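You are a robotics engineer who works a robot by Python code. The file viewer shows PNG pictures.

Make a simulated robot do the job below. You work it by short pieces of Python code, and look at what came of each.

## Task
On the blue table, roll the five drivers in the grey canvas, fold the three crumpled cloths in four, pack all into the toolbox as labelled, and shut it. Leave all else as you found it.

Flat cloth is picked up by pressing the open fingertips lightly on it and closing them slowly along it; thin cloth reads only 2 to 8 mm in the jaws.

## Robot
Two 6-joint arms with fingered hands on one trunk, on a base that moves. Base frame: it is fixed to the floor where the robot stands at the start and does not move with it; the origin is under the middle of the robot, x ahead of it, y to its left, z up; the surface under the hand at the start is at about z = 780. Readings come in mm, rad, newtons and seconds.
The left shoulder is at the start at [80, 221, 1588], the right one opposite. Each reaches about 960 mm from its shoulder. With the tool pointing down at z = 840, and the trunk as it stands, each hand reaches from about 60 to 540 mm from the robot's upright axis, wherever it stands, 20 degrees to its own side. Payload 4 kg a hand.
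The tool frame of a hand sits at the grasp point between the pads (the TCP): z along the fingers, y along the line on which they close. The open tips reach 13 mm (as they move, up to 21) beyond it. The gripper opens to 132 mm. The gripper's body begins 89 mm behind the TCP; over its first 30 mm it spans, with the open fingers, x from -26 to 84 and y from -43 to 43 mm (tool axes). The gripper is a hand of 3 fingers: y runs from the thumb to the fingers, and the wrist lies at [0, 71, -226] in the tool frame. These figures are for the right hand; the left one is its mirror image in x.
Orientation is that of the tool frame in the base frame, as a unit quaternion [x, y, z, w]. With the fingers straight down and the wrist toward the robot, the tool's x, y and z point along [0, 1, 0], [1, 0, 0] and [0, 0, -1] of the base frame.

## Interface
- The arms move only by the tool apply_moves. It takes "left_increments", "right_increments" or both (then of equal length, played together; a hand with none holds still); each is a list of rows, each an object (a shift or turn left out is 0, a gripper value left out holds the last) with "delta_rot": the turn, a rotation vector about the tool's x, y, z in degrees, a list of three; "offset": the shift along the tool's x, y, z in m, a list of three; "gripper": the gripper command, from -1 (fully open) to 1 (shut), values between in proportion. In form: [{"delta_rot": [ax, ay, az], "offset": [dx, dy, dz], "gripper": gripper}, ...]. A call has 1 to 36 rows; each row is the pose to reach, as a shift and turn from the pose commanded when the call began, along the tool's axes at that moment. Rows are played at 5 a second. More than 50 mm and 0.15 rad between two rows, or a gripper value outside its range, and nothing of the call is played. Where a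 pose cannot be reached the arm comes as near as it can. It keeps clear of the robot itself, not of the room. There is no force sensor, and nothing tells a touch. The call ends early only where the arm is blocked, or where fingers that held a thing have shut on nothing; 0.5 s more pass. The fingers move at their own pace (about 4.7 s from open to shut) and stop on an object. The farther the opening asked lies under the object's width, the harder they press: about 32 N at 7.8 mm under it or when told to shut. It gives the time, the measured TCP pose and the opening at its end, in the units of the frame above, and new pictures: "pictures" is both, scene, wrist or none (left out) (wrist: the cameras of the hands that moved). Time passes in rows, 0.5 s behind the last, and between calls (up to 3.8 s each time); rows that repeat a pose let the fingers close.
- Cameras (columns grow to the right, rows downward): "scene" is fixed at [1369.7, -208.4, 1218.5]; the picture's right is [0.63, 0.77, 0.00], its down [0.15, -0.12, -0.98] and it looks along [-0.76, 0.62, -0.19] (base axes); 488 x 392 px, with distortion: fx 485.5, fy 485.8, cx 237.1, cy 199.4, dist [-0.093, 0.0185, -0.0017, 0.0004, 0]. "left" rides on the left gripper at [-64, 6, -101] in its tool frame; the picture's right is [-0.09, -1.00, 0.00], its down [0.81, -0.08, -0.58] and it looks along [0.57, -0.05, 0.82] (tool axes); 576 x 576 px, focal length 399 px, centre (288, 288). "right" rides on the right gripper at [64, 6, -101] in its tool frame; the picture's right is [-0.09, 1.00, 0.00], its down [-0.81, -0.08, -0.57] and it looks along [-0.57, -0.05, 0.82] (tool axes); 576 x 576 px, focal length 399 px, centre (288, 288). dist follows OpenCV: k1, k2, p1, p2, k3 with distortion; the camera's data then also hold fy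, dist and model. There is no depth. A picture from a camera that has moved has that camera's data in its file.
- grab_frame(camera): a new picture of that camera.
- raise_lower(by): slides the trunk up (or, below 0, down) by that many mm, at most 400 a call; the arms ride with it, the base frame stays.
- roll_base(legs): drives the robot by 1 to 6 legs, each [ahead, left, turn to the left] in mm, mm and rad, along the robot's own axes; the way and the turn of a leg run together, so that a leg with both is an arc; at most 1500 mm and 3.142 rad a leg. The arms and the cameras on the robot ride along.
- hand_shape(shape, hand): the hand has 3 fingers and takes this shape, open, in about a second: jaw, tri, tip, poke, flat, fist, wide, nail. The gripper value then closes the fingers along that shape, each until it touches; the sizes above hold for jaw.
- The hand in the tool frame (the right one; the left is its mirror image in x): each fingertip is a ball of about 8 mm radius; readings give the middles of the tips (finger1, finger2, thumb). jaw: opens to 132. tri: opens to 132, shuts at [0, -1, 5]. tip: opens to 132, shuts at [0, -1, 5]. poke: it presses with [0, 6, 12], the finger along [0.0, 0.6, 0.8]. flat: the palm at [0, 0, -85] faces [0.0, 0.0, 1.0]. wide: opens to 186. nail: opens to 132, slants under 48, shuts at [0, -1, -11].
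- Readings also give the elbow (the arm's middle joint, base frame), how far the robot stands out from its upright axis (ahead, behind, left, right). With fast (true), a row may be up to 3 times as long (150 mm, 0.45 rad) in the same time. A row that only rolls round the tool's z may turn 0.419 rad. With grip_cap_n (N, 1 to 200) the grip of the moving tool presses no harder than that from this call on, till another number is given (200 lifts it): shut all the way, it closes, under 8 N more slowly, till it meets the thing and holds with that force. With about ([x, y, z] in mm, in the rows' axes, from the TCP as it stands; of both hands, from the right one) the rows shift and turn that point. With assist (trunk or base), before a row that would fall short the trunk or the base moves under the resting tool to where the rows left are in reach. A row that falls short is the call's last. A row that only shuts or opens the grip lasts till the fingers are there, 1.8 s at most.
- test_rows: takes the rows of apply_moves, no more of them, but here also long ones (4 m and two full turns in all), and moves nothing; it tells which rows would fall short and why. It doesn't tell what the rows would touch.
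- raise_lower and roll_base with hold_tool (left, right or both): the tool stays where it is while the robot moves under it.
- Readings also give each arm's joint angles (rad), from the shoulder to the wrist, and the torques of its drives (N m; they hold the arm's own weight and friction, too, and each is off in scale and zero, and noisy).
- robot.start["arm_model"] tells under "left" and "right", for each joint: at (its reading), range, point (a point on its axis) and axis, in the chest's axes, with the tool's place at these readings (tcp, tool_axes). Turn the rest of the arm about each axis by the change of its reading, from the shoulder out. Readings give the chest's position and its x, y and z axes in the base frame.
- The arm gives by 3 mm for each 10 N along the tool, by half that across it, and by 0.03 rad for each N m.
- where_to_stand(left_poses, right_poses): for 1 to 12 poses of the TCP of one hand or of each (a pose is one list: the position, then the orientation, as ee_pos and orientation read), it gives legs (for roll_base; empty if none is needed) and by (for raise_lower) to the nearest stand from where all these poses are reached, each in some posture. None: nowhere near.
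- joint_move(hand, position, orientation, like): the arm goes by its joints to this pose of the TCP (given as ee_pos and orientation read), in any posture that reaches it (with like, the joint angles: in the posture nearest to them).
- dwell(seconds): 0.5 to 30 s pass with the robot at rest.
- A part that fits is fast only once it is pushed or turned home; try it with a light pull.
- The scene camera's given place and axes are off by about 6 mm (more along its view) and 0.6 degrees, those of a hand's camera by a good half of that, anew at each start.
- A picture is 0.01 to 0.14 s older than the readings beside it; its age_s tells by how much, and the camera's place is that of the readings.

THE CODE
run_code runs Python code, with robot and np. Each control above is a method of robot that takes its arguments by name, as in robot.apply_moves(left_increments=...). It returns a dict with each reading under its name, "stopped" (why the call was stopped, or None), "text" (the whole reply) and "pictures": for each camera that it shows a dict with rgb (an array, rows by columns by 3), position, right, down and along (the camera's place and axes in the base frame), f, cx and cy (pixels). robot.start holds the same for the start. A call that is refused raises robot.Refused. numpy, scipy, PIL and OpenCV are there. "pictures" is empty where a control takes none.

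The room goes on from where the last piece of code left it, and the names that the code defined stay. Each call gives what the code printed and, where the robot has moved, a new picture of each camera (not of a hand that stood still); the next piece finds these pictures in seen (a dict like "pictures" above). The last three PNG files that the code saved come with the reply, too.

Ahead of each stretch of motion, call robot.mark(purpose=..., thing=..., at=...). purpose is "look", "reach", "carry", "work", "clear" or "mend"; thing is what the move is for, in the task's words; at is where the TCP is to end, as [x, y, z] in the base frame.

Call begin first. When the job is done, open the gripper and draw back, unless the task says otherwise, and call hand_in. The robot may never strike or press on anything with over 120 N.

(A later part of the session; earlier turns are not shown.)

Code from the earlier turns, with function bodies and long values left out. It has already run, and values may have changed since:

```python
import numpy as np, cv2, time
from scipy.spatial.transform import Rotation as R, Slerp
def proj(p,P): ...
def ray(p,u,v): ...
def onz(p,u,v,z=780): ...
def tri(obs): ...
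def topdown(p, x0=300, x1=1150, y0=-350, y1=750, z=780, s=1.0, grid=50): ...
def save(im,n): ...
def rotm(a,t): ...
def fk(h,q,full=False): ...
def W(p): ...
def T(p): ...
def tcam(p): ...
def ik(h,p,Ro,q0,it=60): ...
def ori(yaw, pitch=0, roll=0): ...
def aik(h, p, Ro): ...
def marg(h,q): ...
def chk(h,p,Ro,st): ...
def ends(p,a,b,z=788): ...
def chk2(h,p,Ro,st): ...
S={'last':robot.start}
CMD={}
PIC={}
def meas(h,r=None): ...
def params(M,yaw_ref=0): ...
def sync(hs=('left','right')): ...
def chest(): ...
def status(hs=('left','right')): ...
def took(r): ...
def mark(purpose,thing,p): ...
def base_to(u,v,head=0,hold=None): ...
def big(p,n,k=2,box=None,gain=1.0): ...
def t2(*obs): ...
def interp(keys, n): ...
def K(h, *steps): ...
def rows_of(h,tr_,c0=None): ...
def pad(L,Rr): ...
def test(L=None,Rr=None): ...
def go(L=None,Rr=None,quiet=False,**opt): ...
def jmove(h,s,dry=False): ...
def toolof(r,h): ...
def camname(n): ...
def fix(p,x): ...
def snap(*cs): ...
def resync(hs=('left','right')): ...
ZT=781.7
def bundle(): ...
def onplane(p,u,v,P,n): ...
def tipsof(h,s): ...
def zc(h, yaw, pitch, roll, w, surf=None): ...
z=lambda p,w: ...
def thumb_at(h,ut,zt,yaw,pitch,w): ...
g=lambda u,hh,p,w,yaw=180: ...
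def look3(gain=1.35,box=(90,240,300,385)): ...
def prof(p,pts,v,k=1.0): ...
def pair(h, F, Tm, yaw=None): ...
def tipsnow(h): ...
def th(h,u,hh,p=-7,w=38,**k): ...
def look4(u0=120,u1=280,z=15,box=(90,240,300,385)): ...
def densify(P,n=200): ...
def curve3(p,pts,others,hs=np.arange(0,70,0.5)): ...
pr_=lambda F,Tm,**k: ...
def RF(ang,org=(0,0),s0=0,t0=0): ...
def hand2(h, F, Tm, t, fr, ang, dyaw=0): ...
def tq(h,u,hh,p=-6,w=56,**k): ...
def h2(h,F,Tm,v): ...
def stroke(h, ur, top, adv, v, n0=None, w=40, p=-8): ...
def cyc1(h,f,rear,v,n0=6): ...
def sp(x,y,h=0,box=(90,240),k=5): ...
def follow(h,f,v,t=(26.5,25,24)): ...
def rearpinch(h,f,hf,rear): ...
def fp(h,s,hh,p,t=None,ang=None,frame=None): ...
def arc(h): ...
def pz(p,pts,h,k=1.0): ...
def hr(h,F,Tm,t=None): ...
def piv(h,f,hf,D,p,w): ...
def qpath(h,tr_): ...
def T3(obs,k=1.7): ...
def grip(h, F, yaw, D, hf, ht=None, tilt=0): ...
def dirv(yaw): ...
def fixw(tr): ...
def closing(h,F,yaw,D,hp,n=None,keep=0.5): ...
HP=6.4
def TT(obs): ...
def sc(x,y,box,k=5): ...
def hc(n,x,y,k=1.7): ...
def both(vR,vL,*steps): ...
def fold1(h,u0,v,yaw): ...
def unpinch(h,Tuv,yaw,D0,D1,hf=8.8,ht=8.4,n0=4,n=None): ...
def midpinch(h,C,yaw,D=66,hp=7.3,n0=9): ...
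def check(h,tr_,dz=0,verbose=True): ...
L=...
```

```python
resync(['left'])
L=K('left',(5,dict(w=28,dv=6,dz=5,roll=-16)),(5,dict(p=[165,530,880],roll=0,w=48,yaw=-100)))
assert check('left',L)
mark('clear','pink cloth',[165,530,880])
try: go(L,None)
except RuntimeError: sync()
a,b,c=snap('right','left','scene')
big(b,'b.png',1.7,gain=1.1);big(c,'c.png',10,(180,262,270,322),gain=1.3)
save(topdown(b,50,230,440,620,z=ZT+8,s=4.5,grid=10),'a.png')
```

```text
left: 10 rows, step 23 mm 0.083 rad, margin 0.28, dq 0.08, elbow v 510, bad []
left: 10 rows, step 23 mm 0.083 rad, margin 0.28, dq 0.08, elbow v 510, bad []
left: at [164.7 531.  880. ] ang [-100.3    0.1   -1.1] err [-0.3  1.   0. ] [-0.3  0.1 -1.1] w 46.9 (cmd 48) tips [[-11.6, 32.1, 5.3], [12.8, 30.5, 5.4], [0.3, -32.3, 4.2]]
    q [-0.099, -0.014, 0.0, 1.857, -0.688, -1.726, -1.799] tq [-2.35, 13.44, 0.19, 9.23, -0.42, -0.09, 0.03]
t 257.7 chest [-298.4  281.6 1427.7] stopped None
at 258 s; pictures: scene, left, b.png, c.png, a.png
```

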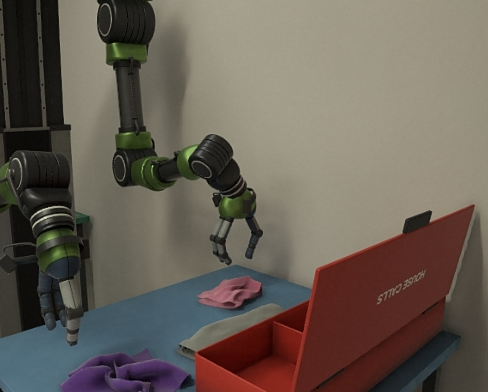

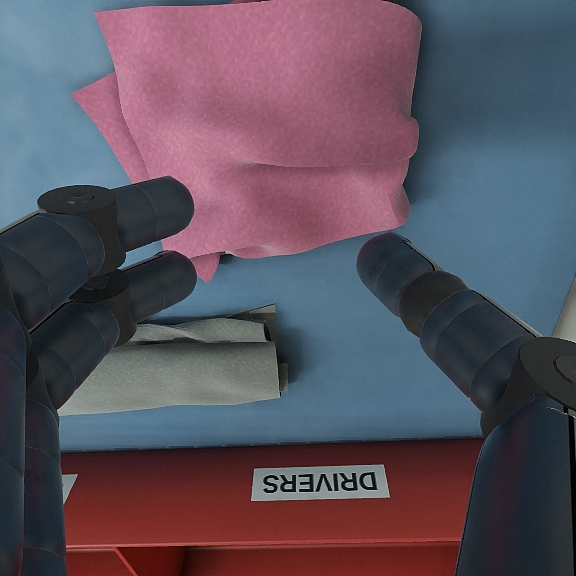

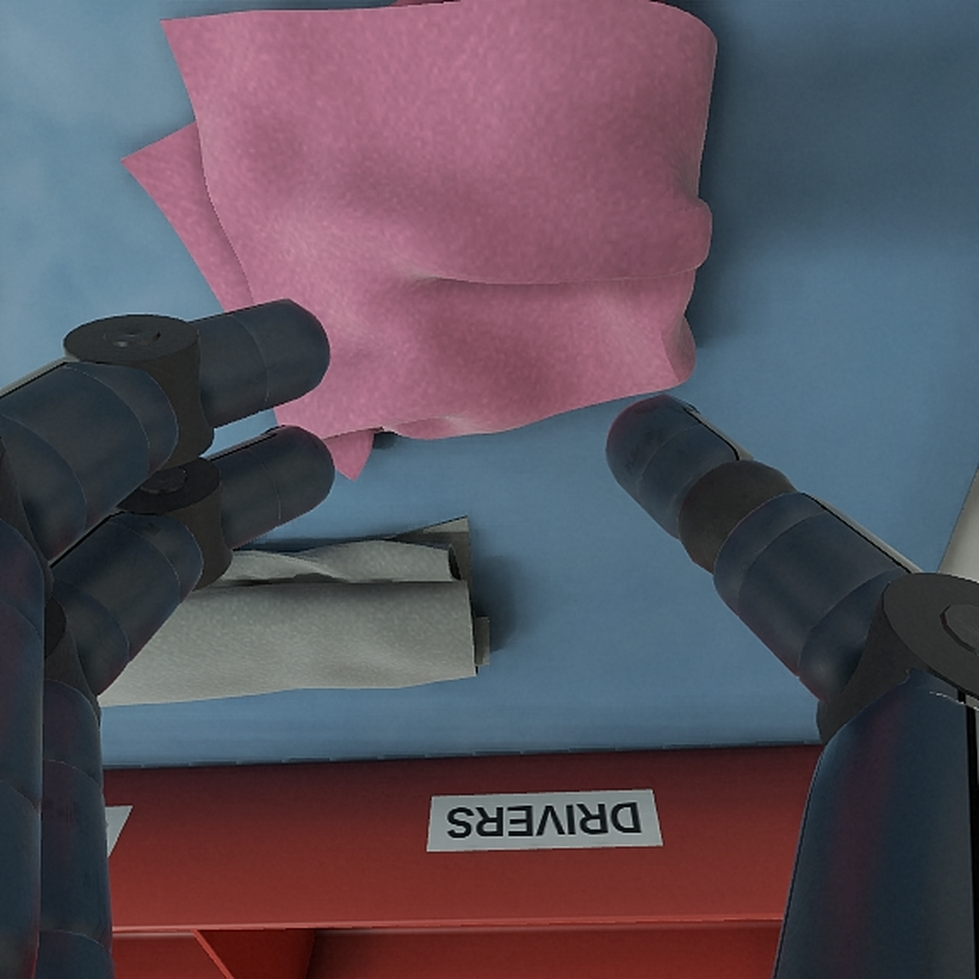

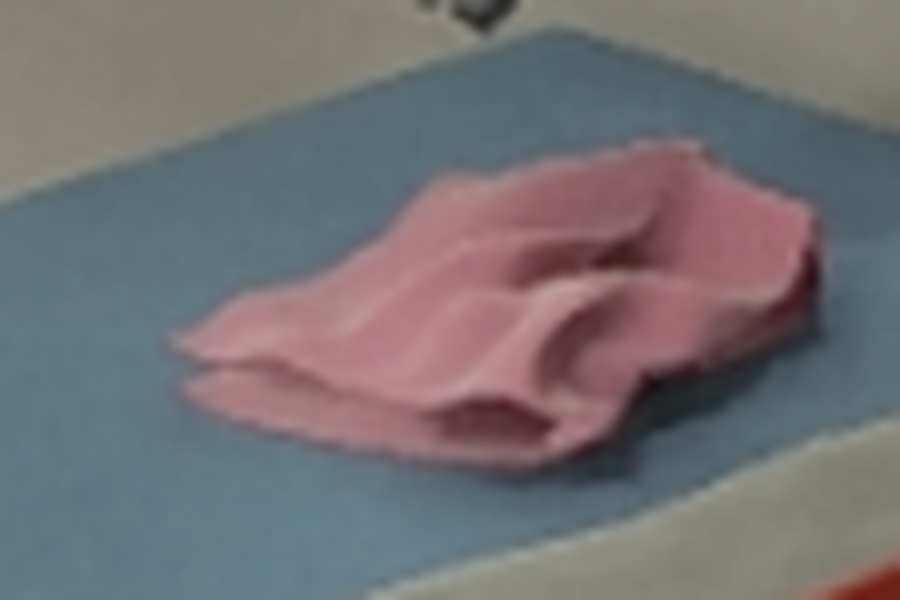

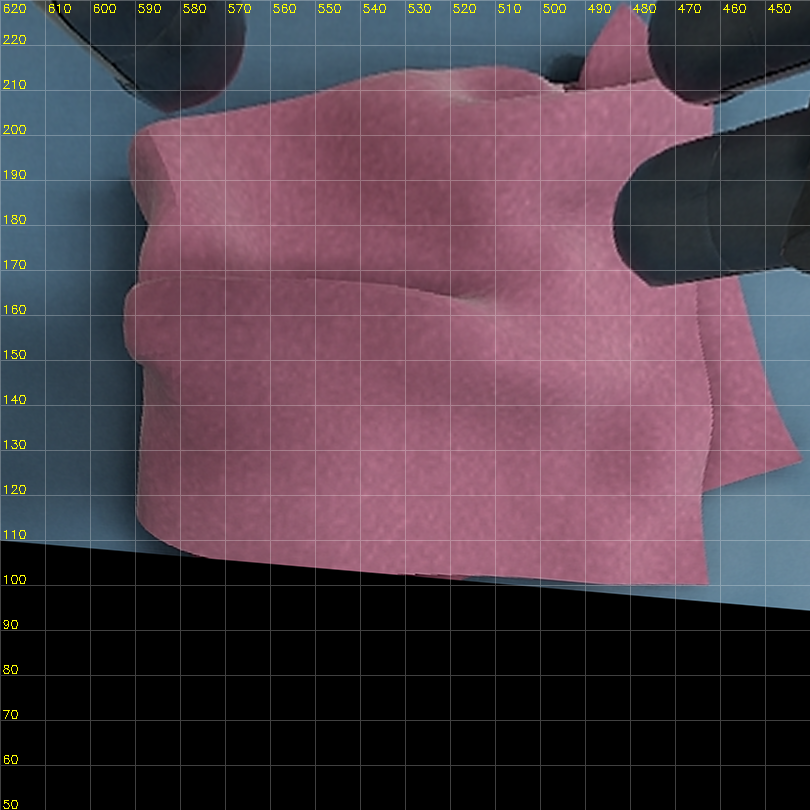

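```python
L=K('left',(10,dict(p=[120,505,880],yaw=-168,pitch=0)))
assert check('left',L)
mark('look','pink cloth',[120,505,880])
try: go(L,None)
except RuntimeError: sync()
a,b,c=snap('right','left','scene')
big(b,'b.png',1.7,gain=1.1)
save(topdown(b,50,240,420,610,z=ZT+8,s=4.5,grid=10),'a.png')
```

```text
left: 10 rows, step 7 mm 0.154 rad, margin 0.13, dq 0.14, elbow v 505, bad []
Traceback (most recent call last):
  File "code125", line 2, in <module>
    assert check('left',L)
           ~~~~~^^^^^^^^^^
AssertionError
at 258 s; pictures: none, as the robot has not moved
```

```python
L=K('left',(11,dict(p=[120,505,880],yaw=-168,pitch=0)))
assert check('left',L)
mark('look','pink cloth',[120,505,880])
try: go(L,None)
except RuntimeError: sync()
a,b,c=snap('right','left','scene')
big(b,'b.png',1.7,gain=1.1)
save(topdown(b,50,240,420,610,z=ZT+8,s=4.5,grid=10),'a.png')
```

```text
left: 11 rows, step 6 mm 0.140 rad, margin 0.13, dq 0.13, elbow v 505, bad []
left: 11 rows, step 6 mm 0.140 rad, margin 0.13, dq 0.13, elbow v 505, bad []
left: at [119.6 506.5 880. ] ang [-168.2    0.3   -0.7] err [-0.4  1.5  0. ] [-0.2  0.3 -0.7] w 47.1 (cmd 48) tips [[-11.6, 32.1, 5.3], [12.0, 32.3, 5.3], [0.3, -32.3, 4.2]]
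    q [-0.03, -0.291, 0.0, 2.115, -0.155, -1.138, -2.889] tq [-3.04, 6.15, 0.35, 10.41, -0.05, 0.54, 0.03]
t 260.3 chest [-298.9  281.9 1427.8] stopped None
at 260 s; pictures: scene, left, b.png, a.png
```

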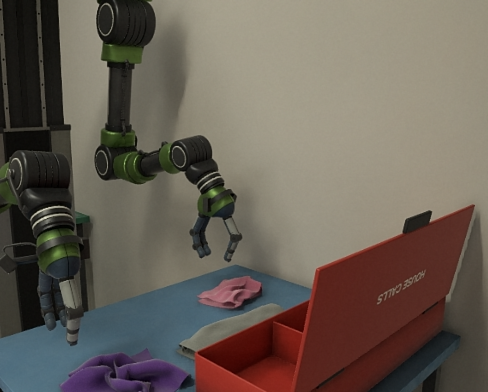

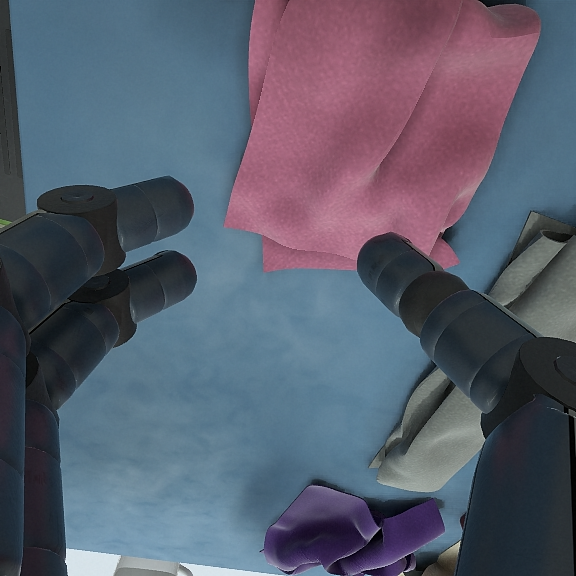

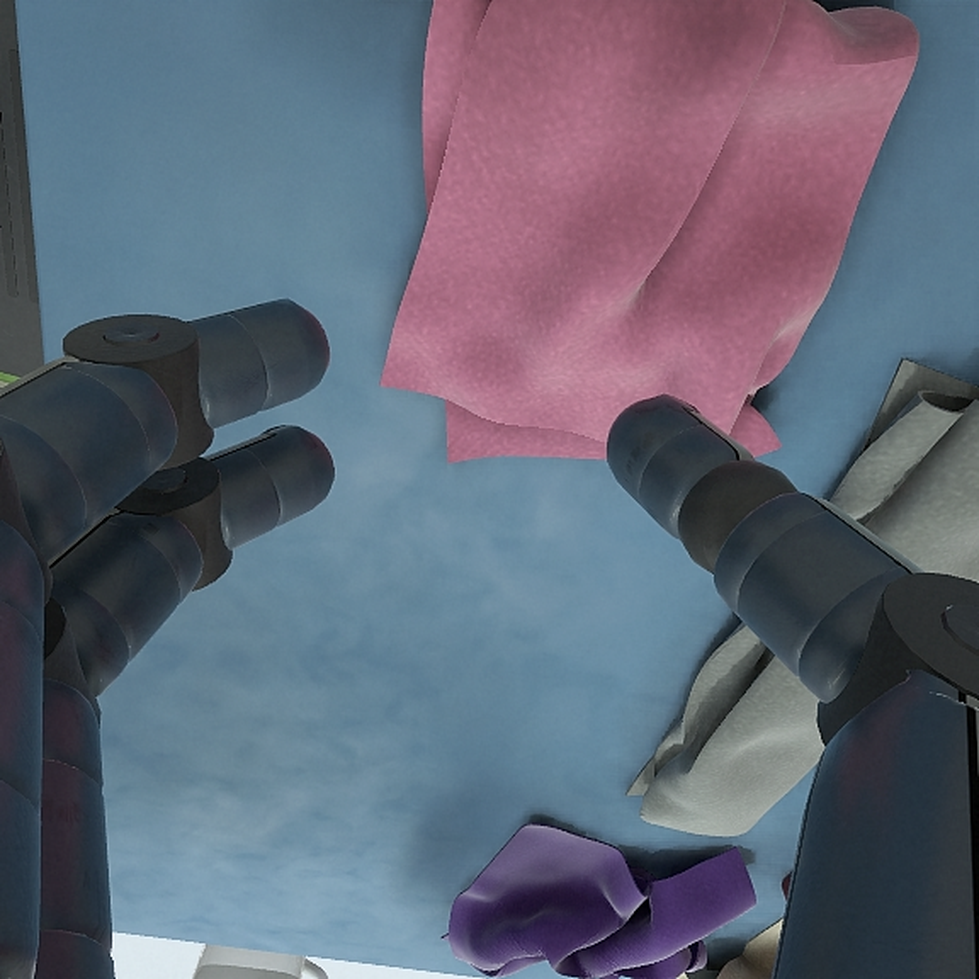

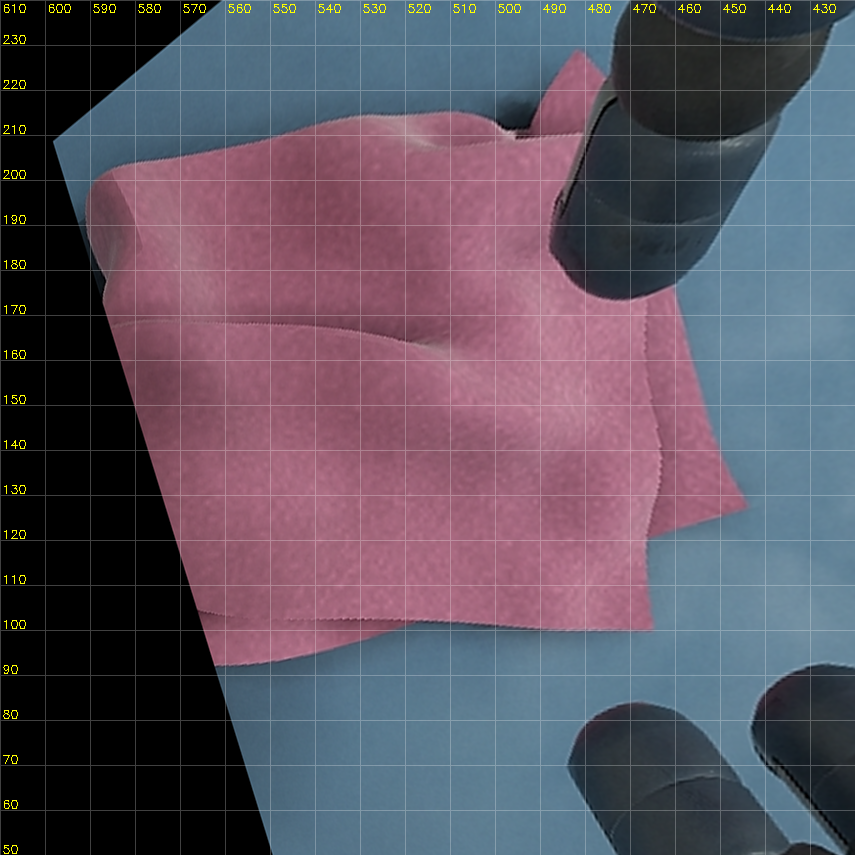

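```python
a=PIC['right']
print('A',pz(a,[(612,633),(607,470),(467,622),(540,627)],1,1.7))
print('B',pz(a,[(555,235),(433,237),(540,305)],1,1.7),'C',pz(a,[(68,343),(190,345)],1,1.7))
save(topdown(a,200,410,30,270,z=ZT+1,s=4,grid=10),'a.png')
big(a,'b.png',7,(235,125,370,250),gain=1.7)
big(PIC['scene'],'c.png',8,(50,335,200,392),gain=1.4)
```

```text
A [[234.0, 236.0], [225.0, 151.0], [294.0, 215.0], [264.0, 225.0]]
B [[229.0, 65.0], [264.0, 57.0], [237.0, 85.0]] C [[387.0, 62.0], [349.0, 71.0]]
at 260 s; pictures: a.png, b.png, c.png
```

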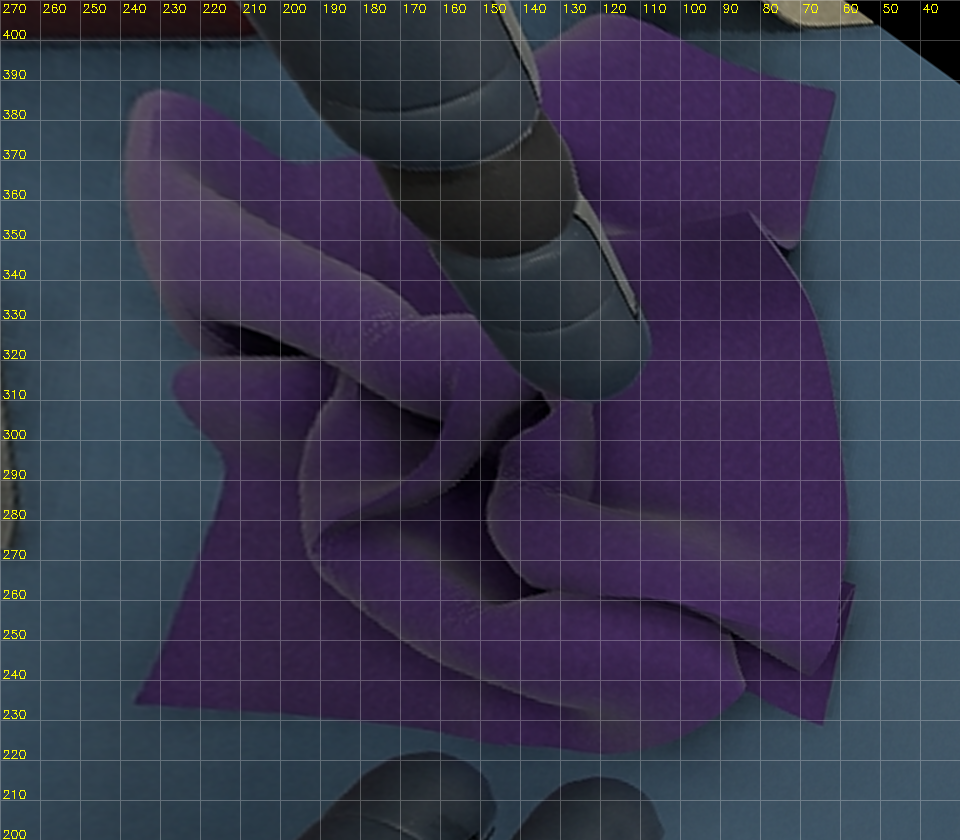

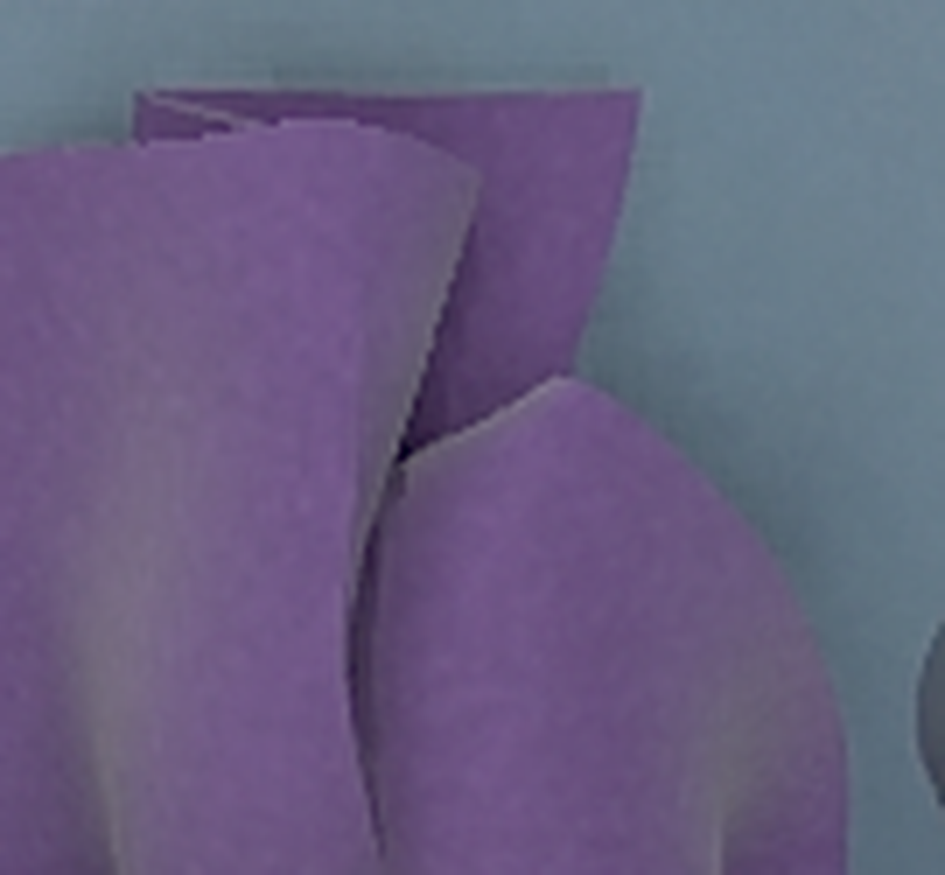

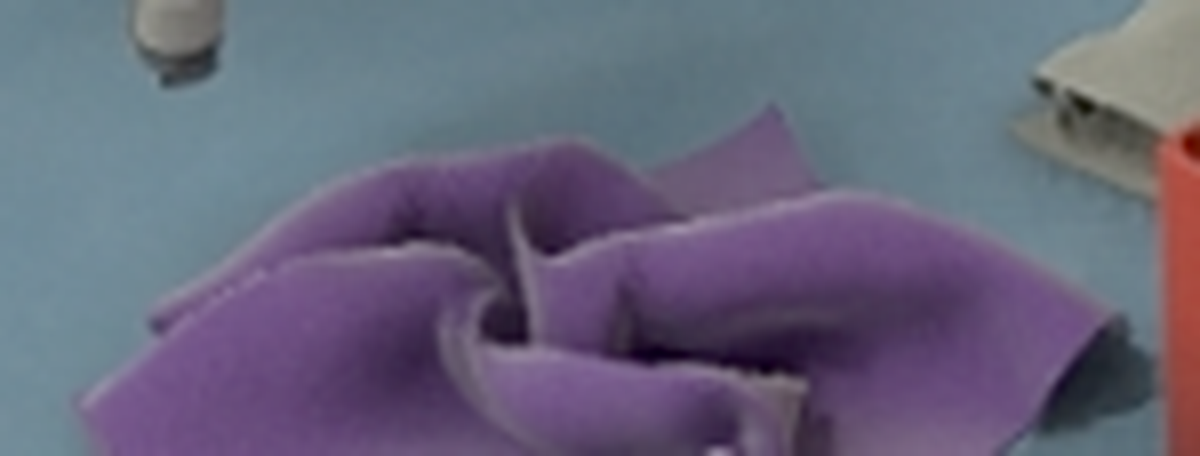

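```python
FL=np.array([240.,217.]);yL=-194
L=fixw(K('left',(10,grip('left',FL,yL,60,34)),(3,grip('left',FL,yL,60,HP,HP-0.5)),(1,{}),*closing('left',FL,yL,60,HP)))
Rr=K('right',(5,grip('right',(229.5,59),165,62,26,50)),(3,grip('right',(230.5,59),165,62,7.0,31)))
test(L,Rr)
```

```text
left: 25 rows, step 46 mm 0.063 rad, margin 0.16, dq 0.13, elbow v 508, bad []
right: 25 rows, step 16 mm 0.109 rad, margin 0.12, dq 0.15, elbow v 63, bad []
every row is in reach
left fingertips at the last pose, as now bent (base frame): [[652.0, 161.0, 795.0], [649.0, 137.0, 795.0], [715.0, 140.0, 793.0]]
right fingertips at the last pose, as now bent (base frame): [[659.0, -20.0, 788.0], [662.0, 3.0, 788.0], [720.0, -17.0, 814.0]]
at 260 s; pictures: scene
```

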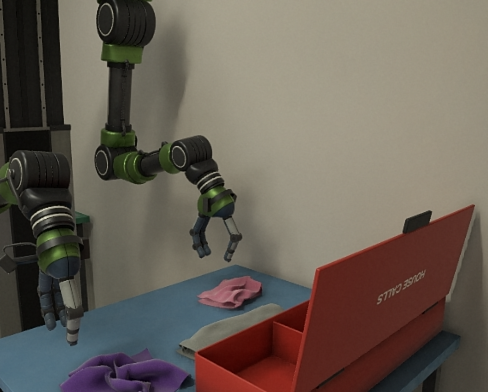

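```python
def predicted(h,tr_):
    # where the robot says the tips end, minus where my record says
    kw={h+'_increments':rows_of(h,tr_[-1:])};r=robot.test_rows(**kw)
    import re,ast
    P=np.array(ast.literal_eval(re.search(r'base frame\): (\[\[.*?\]\])',r['text']).group(1)))
    loc=np.array(S['last'][h+'_fingertips']);s=tr_[-1]
    mine=s[:3]+loc@ori(*s[3:6]).T
    return np.round(np.array([T(p) for p in P])-mine,1).mean(0)
def refit(h):
    # find the true commanded pose from long test rows
    c=CMD[h].copy();A=[];B=[]
    for d in ([0,0,0],[0,-300,0],[0,200,0],[200,0,0],[-80,0,0],[0,-300,60],[200,-200,-40],[100,200,50]):
        s=c.copy();s[:3]+=d;A.append(d);B.append(predicted(h,s[None]))
    A=np.array(A,float);B=np.array(B)
    Mx=np.vstack([np.c_[np.eye(3),-np.array([[0,-a[2],a[1]],[a[2],0,-a[0]],[-a[1],a[0],0]])] for a in A])
    x=np.linalg.lstsq(Mx,B.ravel(),rcond=None)[0]
    return x,np.abs(Mx@x-B.ravel()).max()
for h in('left','right'):
    x,e=refit(h);print(h,np.round(x[:3],2),np.round(np.degrees(x[3:]),2),round(e,2))
```

```text
left [0.1 1.9 0.9] [-1.  -0.1 -0.2] 0.33
right [-0.2  0.1  0.5] [ 0.1 -0.2  0. ] 0.46
at 260 s; pictures: scene
```

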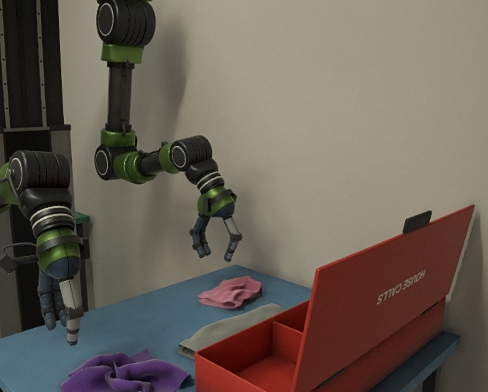

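```python
def truesync(hs=('left','right')):
    for h in hs:
        x,e=refit(h);c=CMD[h]
        M=R.from_rotvec(x[3:]).as_matrix()@ori(*c[3:6])
        CMD[h]=np.r_[c[:3]+x[:3],params(M,c[3]),c[6]]
        print(h,'shift',np.round(x[:3],1),np.round(np.degrees(x[3:]),2))
truesync()
L=fixw(K('left',(10,grip('left',FL,yL,60,34)),(3,grip('left',FL,yL,60,HP,HP-0.5)),(1,{}),*closing('left',FL,yL,60,HP)))
Rr=K('right',(5,grip('right',(229.5,59),165,62,26,50)),(3,grip('right',(230.5,59),165,62,7.0,31)))
print(predicted('left',L),predicted('right',Rr))
assert check('left',L) and check('right',Rr)
mark('reach','purple cloth',[269,209,793])
try: go(L,Rr)
except RuntimeError: sync()
a,b,c=look3(box=(20,270,220,392))
```

```text
left shift [0.1 1.9 0.9] [-1.  -0.1 -0.2]
right shift [-0.2  0.1  0.5] [ 0.1 -0.2  0. ]
[ 0.2 -0.1 -0.3] [-0.2 -0.3  0.2]
left: 25 rows, step 46 mm 0.062 rad, margin 0.14, dq 0.13, elbow v 508, bad []
right: 8 rows, step 16 mm 0.108 rad, margin 0.11, dq 0.15, elbow v 63, bad []
left: 25 rows, step 46 mm 0.062 rad, margin 0.14, dq 0.13, elbow v 508, bad []
right: 25 rows, step 16 mm 0.108 rad, margin 0.11, dq 0.15, elbow v 63, bad []
left: at [268.9 209.  792.8] ang [-194.2   -2.3    0.7] err [-0.1 -0.8  0.4] [-0.2  0.1  0.1] w 8.8 (cmd 0) tips [[-11.9, 8.1, 3.3], [12.6, 7.5, 2.6], [-0.7, -5.0, -1.0]]
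    q [-0.576, 0.382, 0.0, 1.089, -0.265, -0.857, -2.704] tq [-2.74, 21.71, 0.37, 8.4, -0.22, 0.34, 0.09]
right: at [255.8  52.1 805.5] ang [163.8  20.8  -6. ] err [-0.4  0.   0.9] [-0.1 -0.3 -0.1] w 47.4 (cmd 46) tips [[12.5, 30.5, 5.2], [-11.7, 31.1, 5.0], [0.2, -31.9, 4.1]]
    q [-0.093, -0.115, 0.0, 1.618, -0.635, -0.546, -2.405] tq [1.0, 4.25, 0.25, 5.28, 0.02, 0.07, 0.0]
t 266.0 chest [-298.9  281.  1427.7] stopped None
at 266 s; pictures: scene, right, left, a.png, b.png, c.png
```

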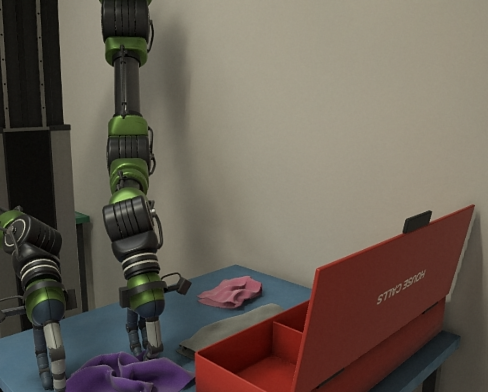

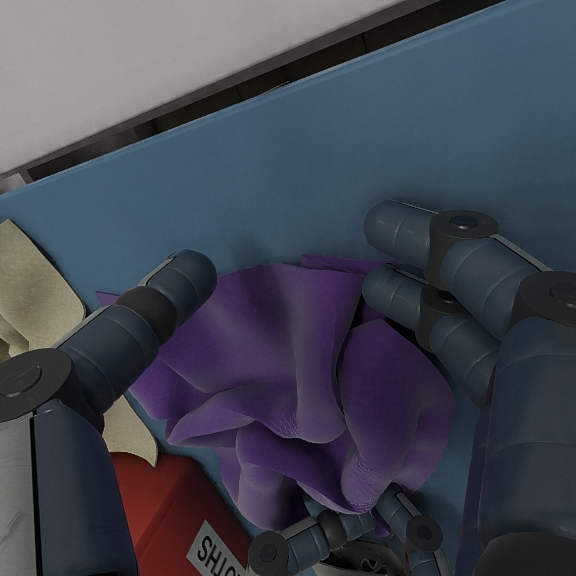

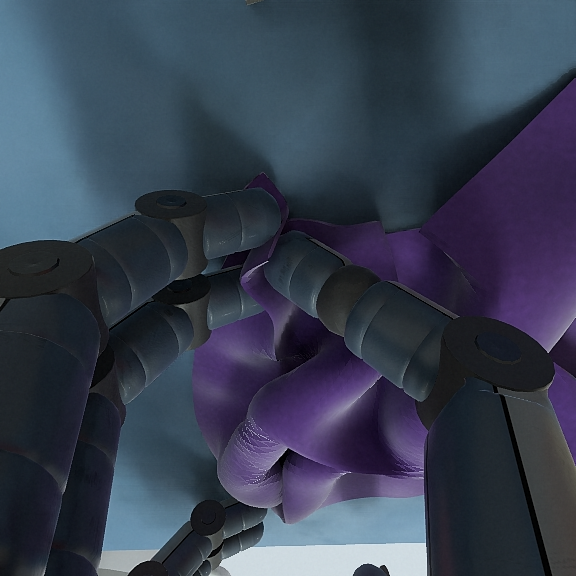

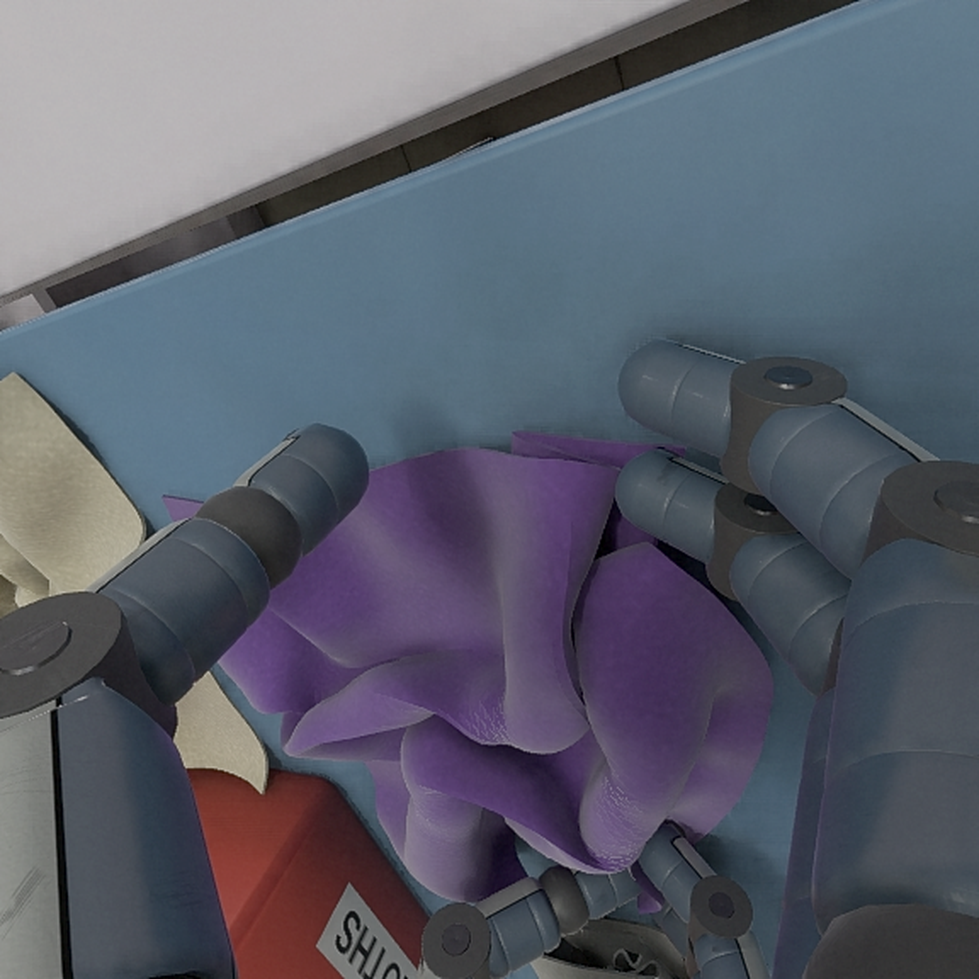

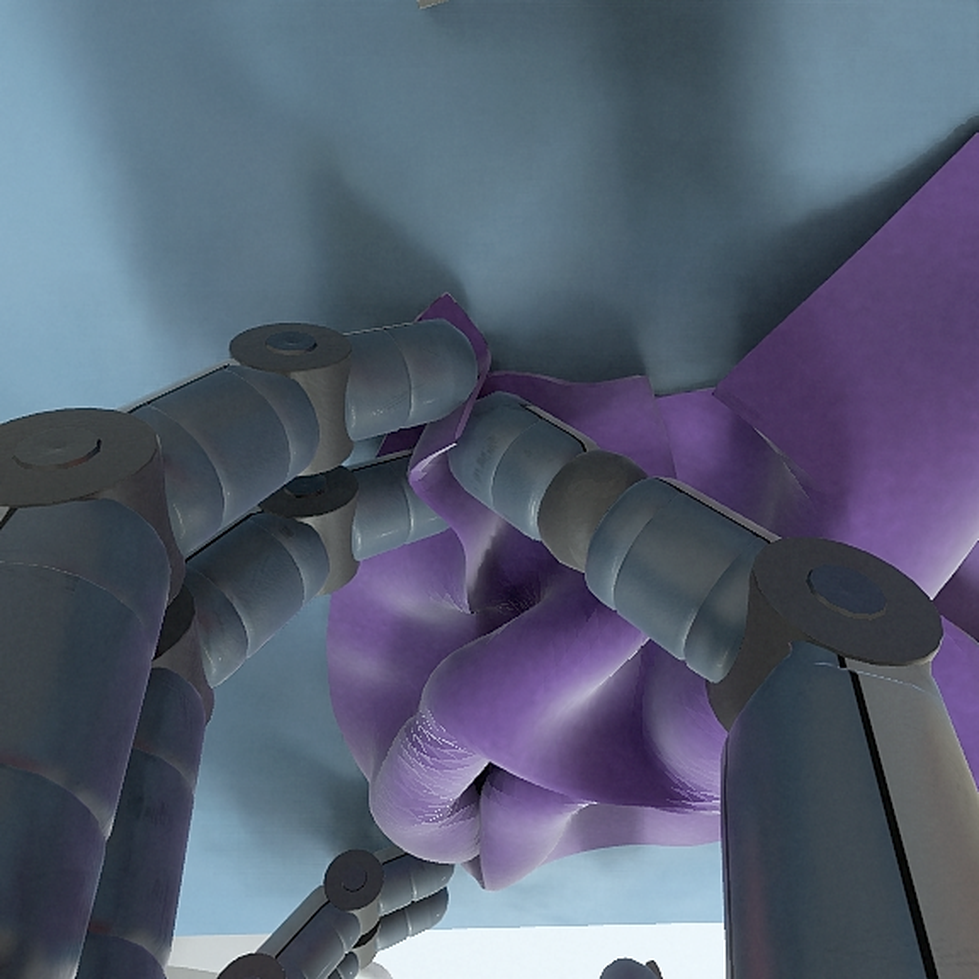

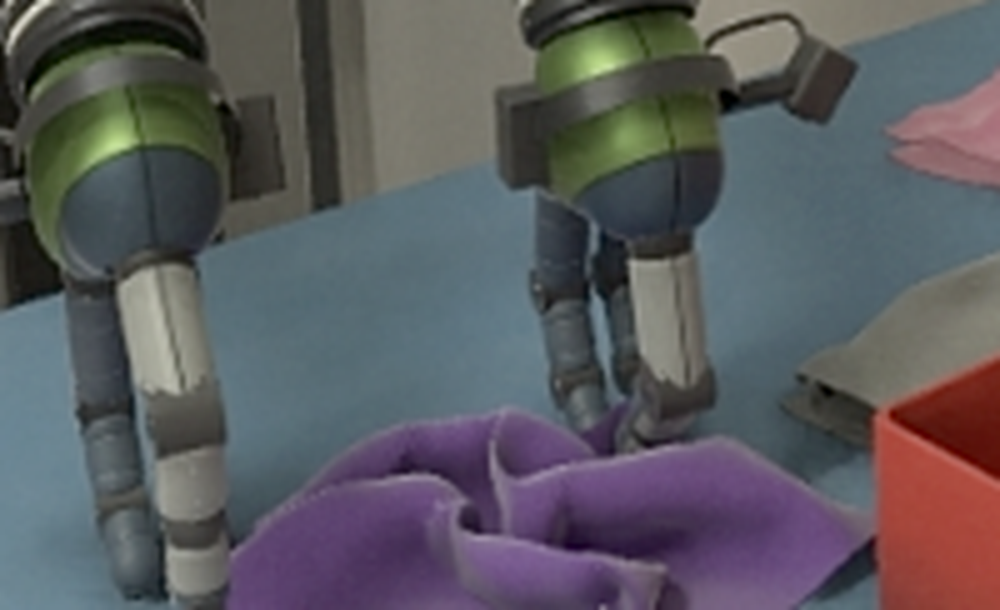

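```python
L=K('left',(1,{}),(7,dict(p=[256,243,815],yaw=-186,pitch=0,roll=0)))
Rr=K('right',(1,grip('right',(230.5,60),165,62,6.4,31)),(7,grip('right',(158,60),165,62,6.4,31)),(1,dict(dz=10)),(3,grip('right',(160,72),170,64,32,32)))
assert check('left',L) and check('right',Rr)
mark('work','purple cloth',[190,66,818])
try: go(L,Rr)
except RuntimeError: sync()
a,b,c=look3(box=(0,270,200,392))
```

```text
left: 8 rows, step 9 mm 0.030 rad, margin 0.30, dq 0.05, elbow v 429, bad []
right: 12 rows, step 15 mm 0.191 rad, margin 0.13, dq 0.24, elbow v 60, bad []
Traceback (most recent call last):
  File "code131", line 3, in <module>
    assert check('left',L) and check('right',Rr)
           ^^^^^^^^^^^^^^^^^^^^^^^^^^^^^^^^^^^^^
AssertionError
at 266 s; pictures: none, as the robot has not moved
```

```python
Rr=K('right',(1,grip('right',(230.5,60),165,62,6.4,31)),(7,grip('right',(158,60),165,62,6.4,31)),(1,dict(dz=9,pitch=16)),(4,grip('right',(160,72),170,64,32,32)))
assert check('left',L) and check('right',Rr)
mark('work','purple cloth',[190,66,818])
try: go(L,Rr)
except RuntimeError: sync()
a,b,c=look3(box=(0,270,200,392))
```

```text
left: 8 rows, step 9 mm 0.030 rad, margin 0.30, dq 0.05, elbow v 429, bad []
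right: 13 rows, step 15 mm 0.100 rad, margin 0.13, dq 0.17, elbow v 60, bad []
left: 13 rows, step 9 mm 0.030 rad, margin 0.30, dq 0.05, elbow v 429, bad []
right: 13 rows, step 15 mm 0.100 rad, margin 0.13, dq 0.17, elbow v 60, bad []
left: at [256.  242.1 813.8] ang [-186.2    0.     0. ] err [ 0.  -0.9 -1.2] [-0.2  0.   0. ] w 8.7 (cmd 0) tips [[-11.9, 8.1, 3.3], [12.6, 7.5, 2.6], [-0.7, -5.0, -1.0]]
    q [-0.557, 0.265, 0.0, 1.314, -0.347, -0.96, -2.581] tq [-2.27, 20.23, 0.04, 10.25, -0.16, 0.31, 0.01]
right: at [191.3  66.2 818. ] ang [170.   -0.9   0.2] err [ 0.1 -0.3 -0.1] [-0.   0.   0.1] w 49.0 (cmd 48) tips [[12.5, 32.9, 4.8], [-11.8, 32.1, 4.2], [0.3, -32.5, 4.1]]
    q [-0.049, -0.099, 0.0, 1.766, -0.166, -1.0, -2.875] tq [-0.3, 5.6, -0.45, 6.11, -0.03, 0.35, 0.05]
t 269.5 chest [-298.2  281.  1427.7] stopped None
at 270 s; pictures: scene, right, left, a.png, b.png, c.png
```

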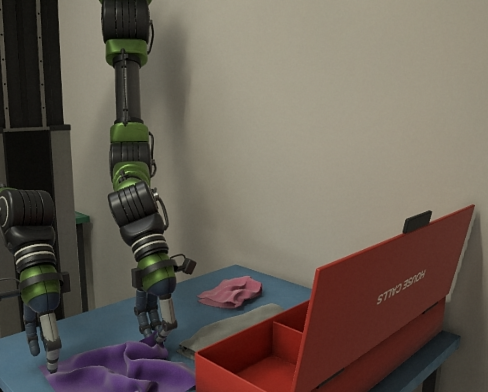

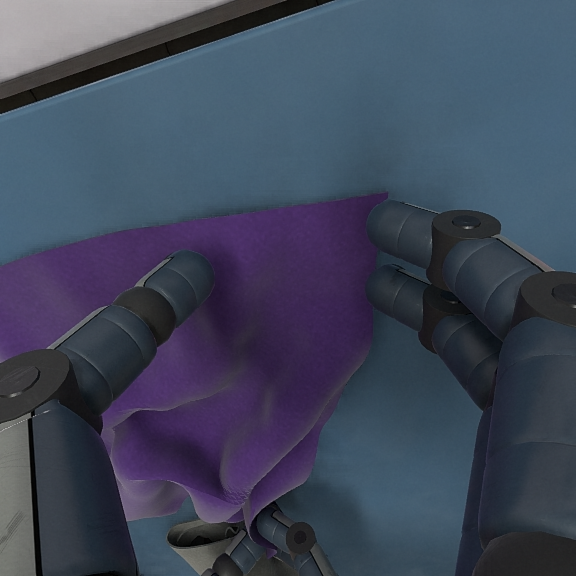

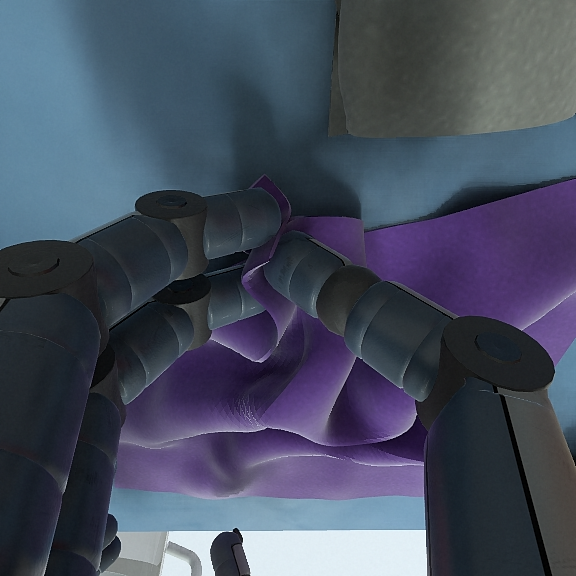

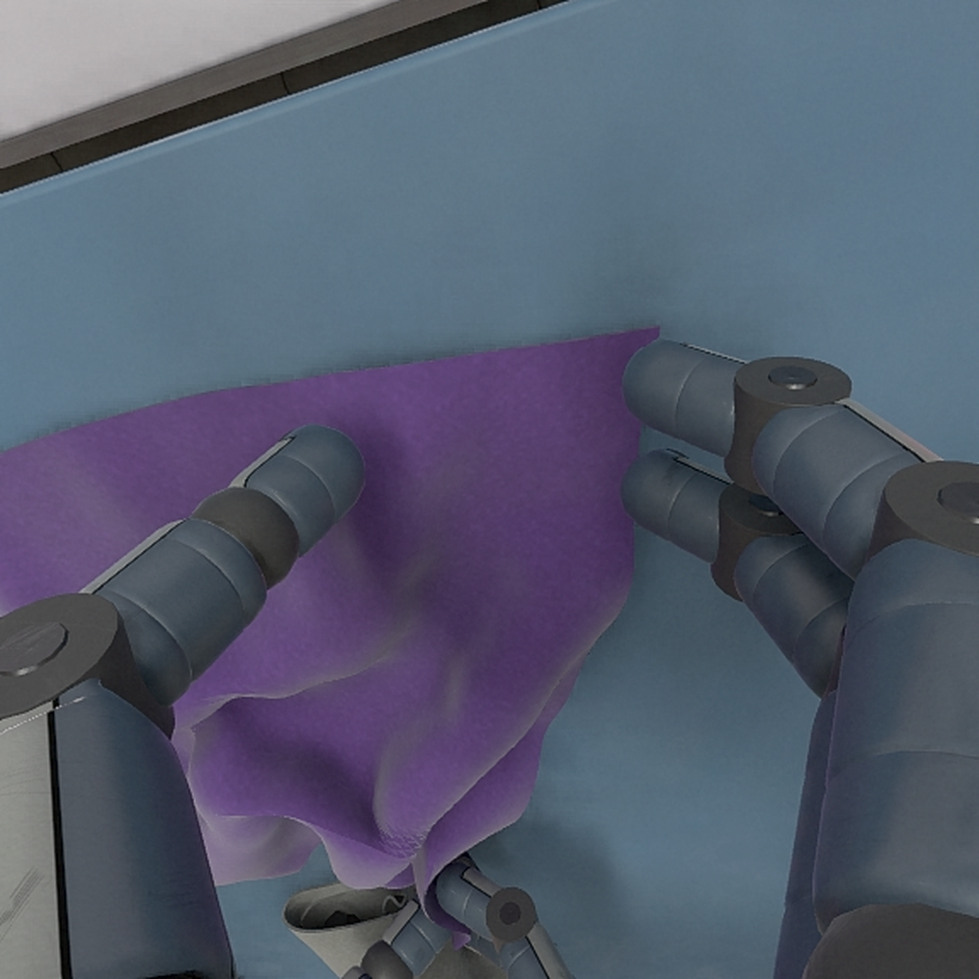

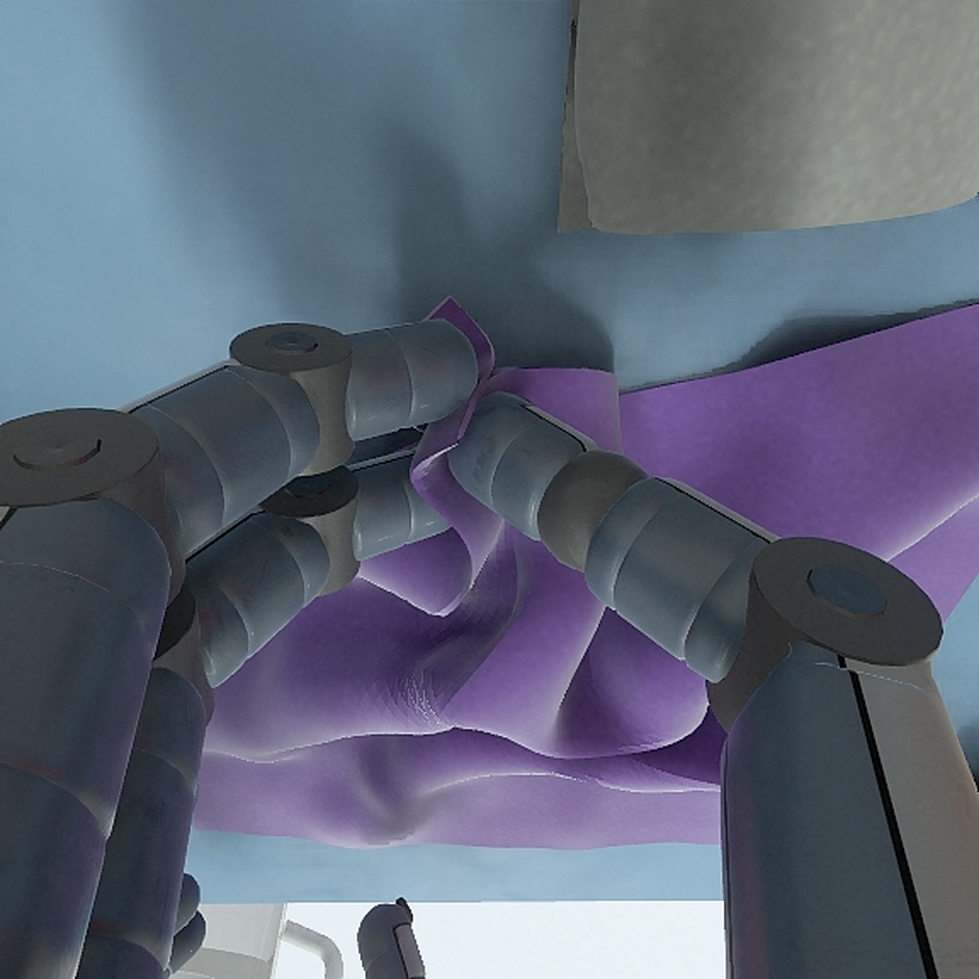

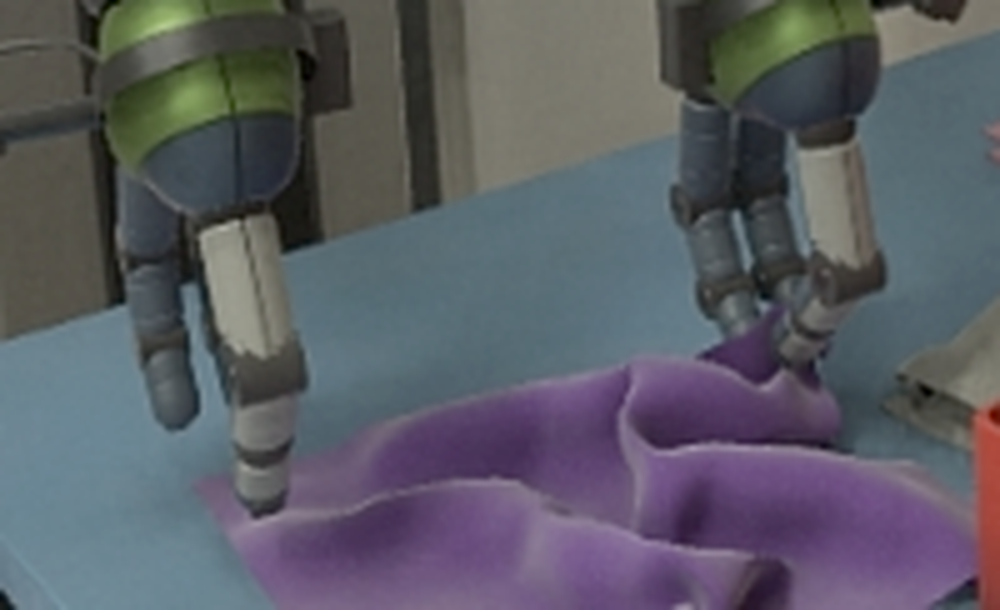

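```python
def cornerpinch(h,E,Eside,inn=9,lat=17):
    # E corner, Eside a point on its side edge; returns finger centre and yaw
    E=np.array(E[:2],float);d=np.array(Eside[:2],float)-E;d/=np.linalg.norm(d);n=np.array([-d[1],d[0]])*(1 if h=='right' else -1)
    a_=np.degrees(np.arctan2(d[1],d[0]));return E+d*inn+n*lat,(180+a_ if h=='right' else -180+a_)
P=pz(a,[(660,324),(400,363),(200,395),(635,560)],1,1.7);print(P)
FR,yR=cornerpinch('right',P[0],P[1],inn=11);print(FR,yR)
Rr=fixw(K('right',(2,grip('right',FR,yR,62,16)),(2,grip('right',FR,yR,62,HP,HP-0.5)),(1,{}),*closing('right',FR,yR,62,HP)))
print(check('right',Rr))
```

```text
[[153.0, 62.0], [210.0, 56.0], [256.0, 51.0], [168.0, 128.0]]
[165.7  77.8] 173.99099404250546
right: 16 rows, step 9 mm 0.039 rad, margin 0.06, dq 0.03, elbow v 60, bad []
True
at 270 s; pictures: none, as the robot has not moved
```

```python
mark('reach','purple cloth',[196,75,793])
try: go(None,Rr)
except RuntimeError: sync()
a,b,c=look3(box=(0,270,200,392))
for u in (110,140):
    print(u,[(v,np.round(qpath('right',np.array([[u,v,794,90,0,0,0]]))[0][4],2)) for v in (160,185,210,240,270,310)])
for u,p in ((360,20),(300,35),(210,50),(150,50),(110,45),(80,40)):
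    print(u,p,[np.round(qpath('right',np.array([[u,v,800 if u<250 else 880,176,p,0,0]]))[0],2).tolist() for v in (80,200)])
```

```text
right: 16 rows, step 9 mm 0.039 rad, margin 0.06, dq 0.03, elbow v 60, bad []
right: at [195.9  74.3 792.1] ang [174.1  -2.4   0.3] err [-0.4 -0.2 -0.3] [ 0.1  0.  -0. ] w 12.9 (cmd 0) tips [[11.9, 6.1, 2.0], [-12.3, 7.3, 2.1], [0.3, -8.4, 0.3]]
    q [-0.058, -0.07, 0.0, 1.665, -0.12, -0.946, -2.944] tq [-0.02, 6.79, 0.27, 6.82, 0.16, 0.25, -0.13]
t 272.8 chest [-298.3  281.  1427.7] stopped None
110 [(160, np.float64(-1.88)), (185, np.float64(-1.91)), (210, np.float64(-1.94)), (240, np.float64(-1.97)), (270, np.float64(-1.98)), (310, np.float64(-2.0))]
140 [(160, np.float64(-1.85)), (185, np.float64(-1.88)), (210, np.float64(-1.9)), (240, np.float64(-1.93)), (270, np.float64(-1.94)), (310, np.float64(-1.95))]
360 20 [[-0.06, 0.16, 1.53, -0.16, -0.66, -2.94], [-0.32, 0.22, 1.45, -0.5, -0.72, -2.54]]
300 35 [[-0.08, -0.12, 1.72, -0.38, -0.32, -2.7], [-0.41, -0.04, 1.64, -0.98, -0.54, -2.07]]
210 50 [[-0.12, -0.32, 1.49, -2.74, -0.43, -0.31], [-0.59, -0.22, 1.4, -2.03, -0.73, -0.93]]
150 50 [[-0.16, -0.46, 1.58, -2.69, -0.49, -0.35], [-0.75, -0.33, 1.5, -1.94, -0.87, -0.98]]
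110 45 [[-0.2, -0.56, 1.69, -2.51, -0.42, -0.52], [-0.86, -0.41, 1.61, -1.74, -0.92, -1.13]]
80 40 [[-0.24, -0.63, 1.78, -2.25, -0.36, -0.76], [-0.95, -0.46, 1.7, -1.58, -0.97, -1.24]]
at 273 s; pictures: scene, right, a.png, b.png, c.png
```

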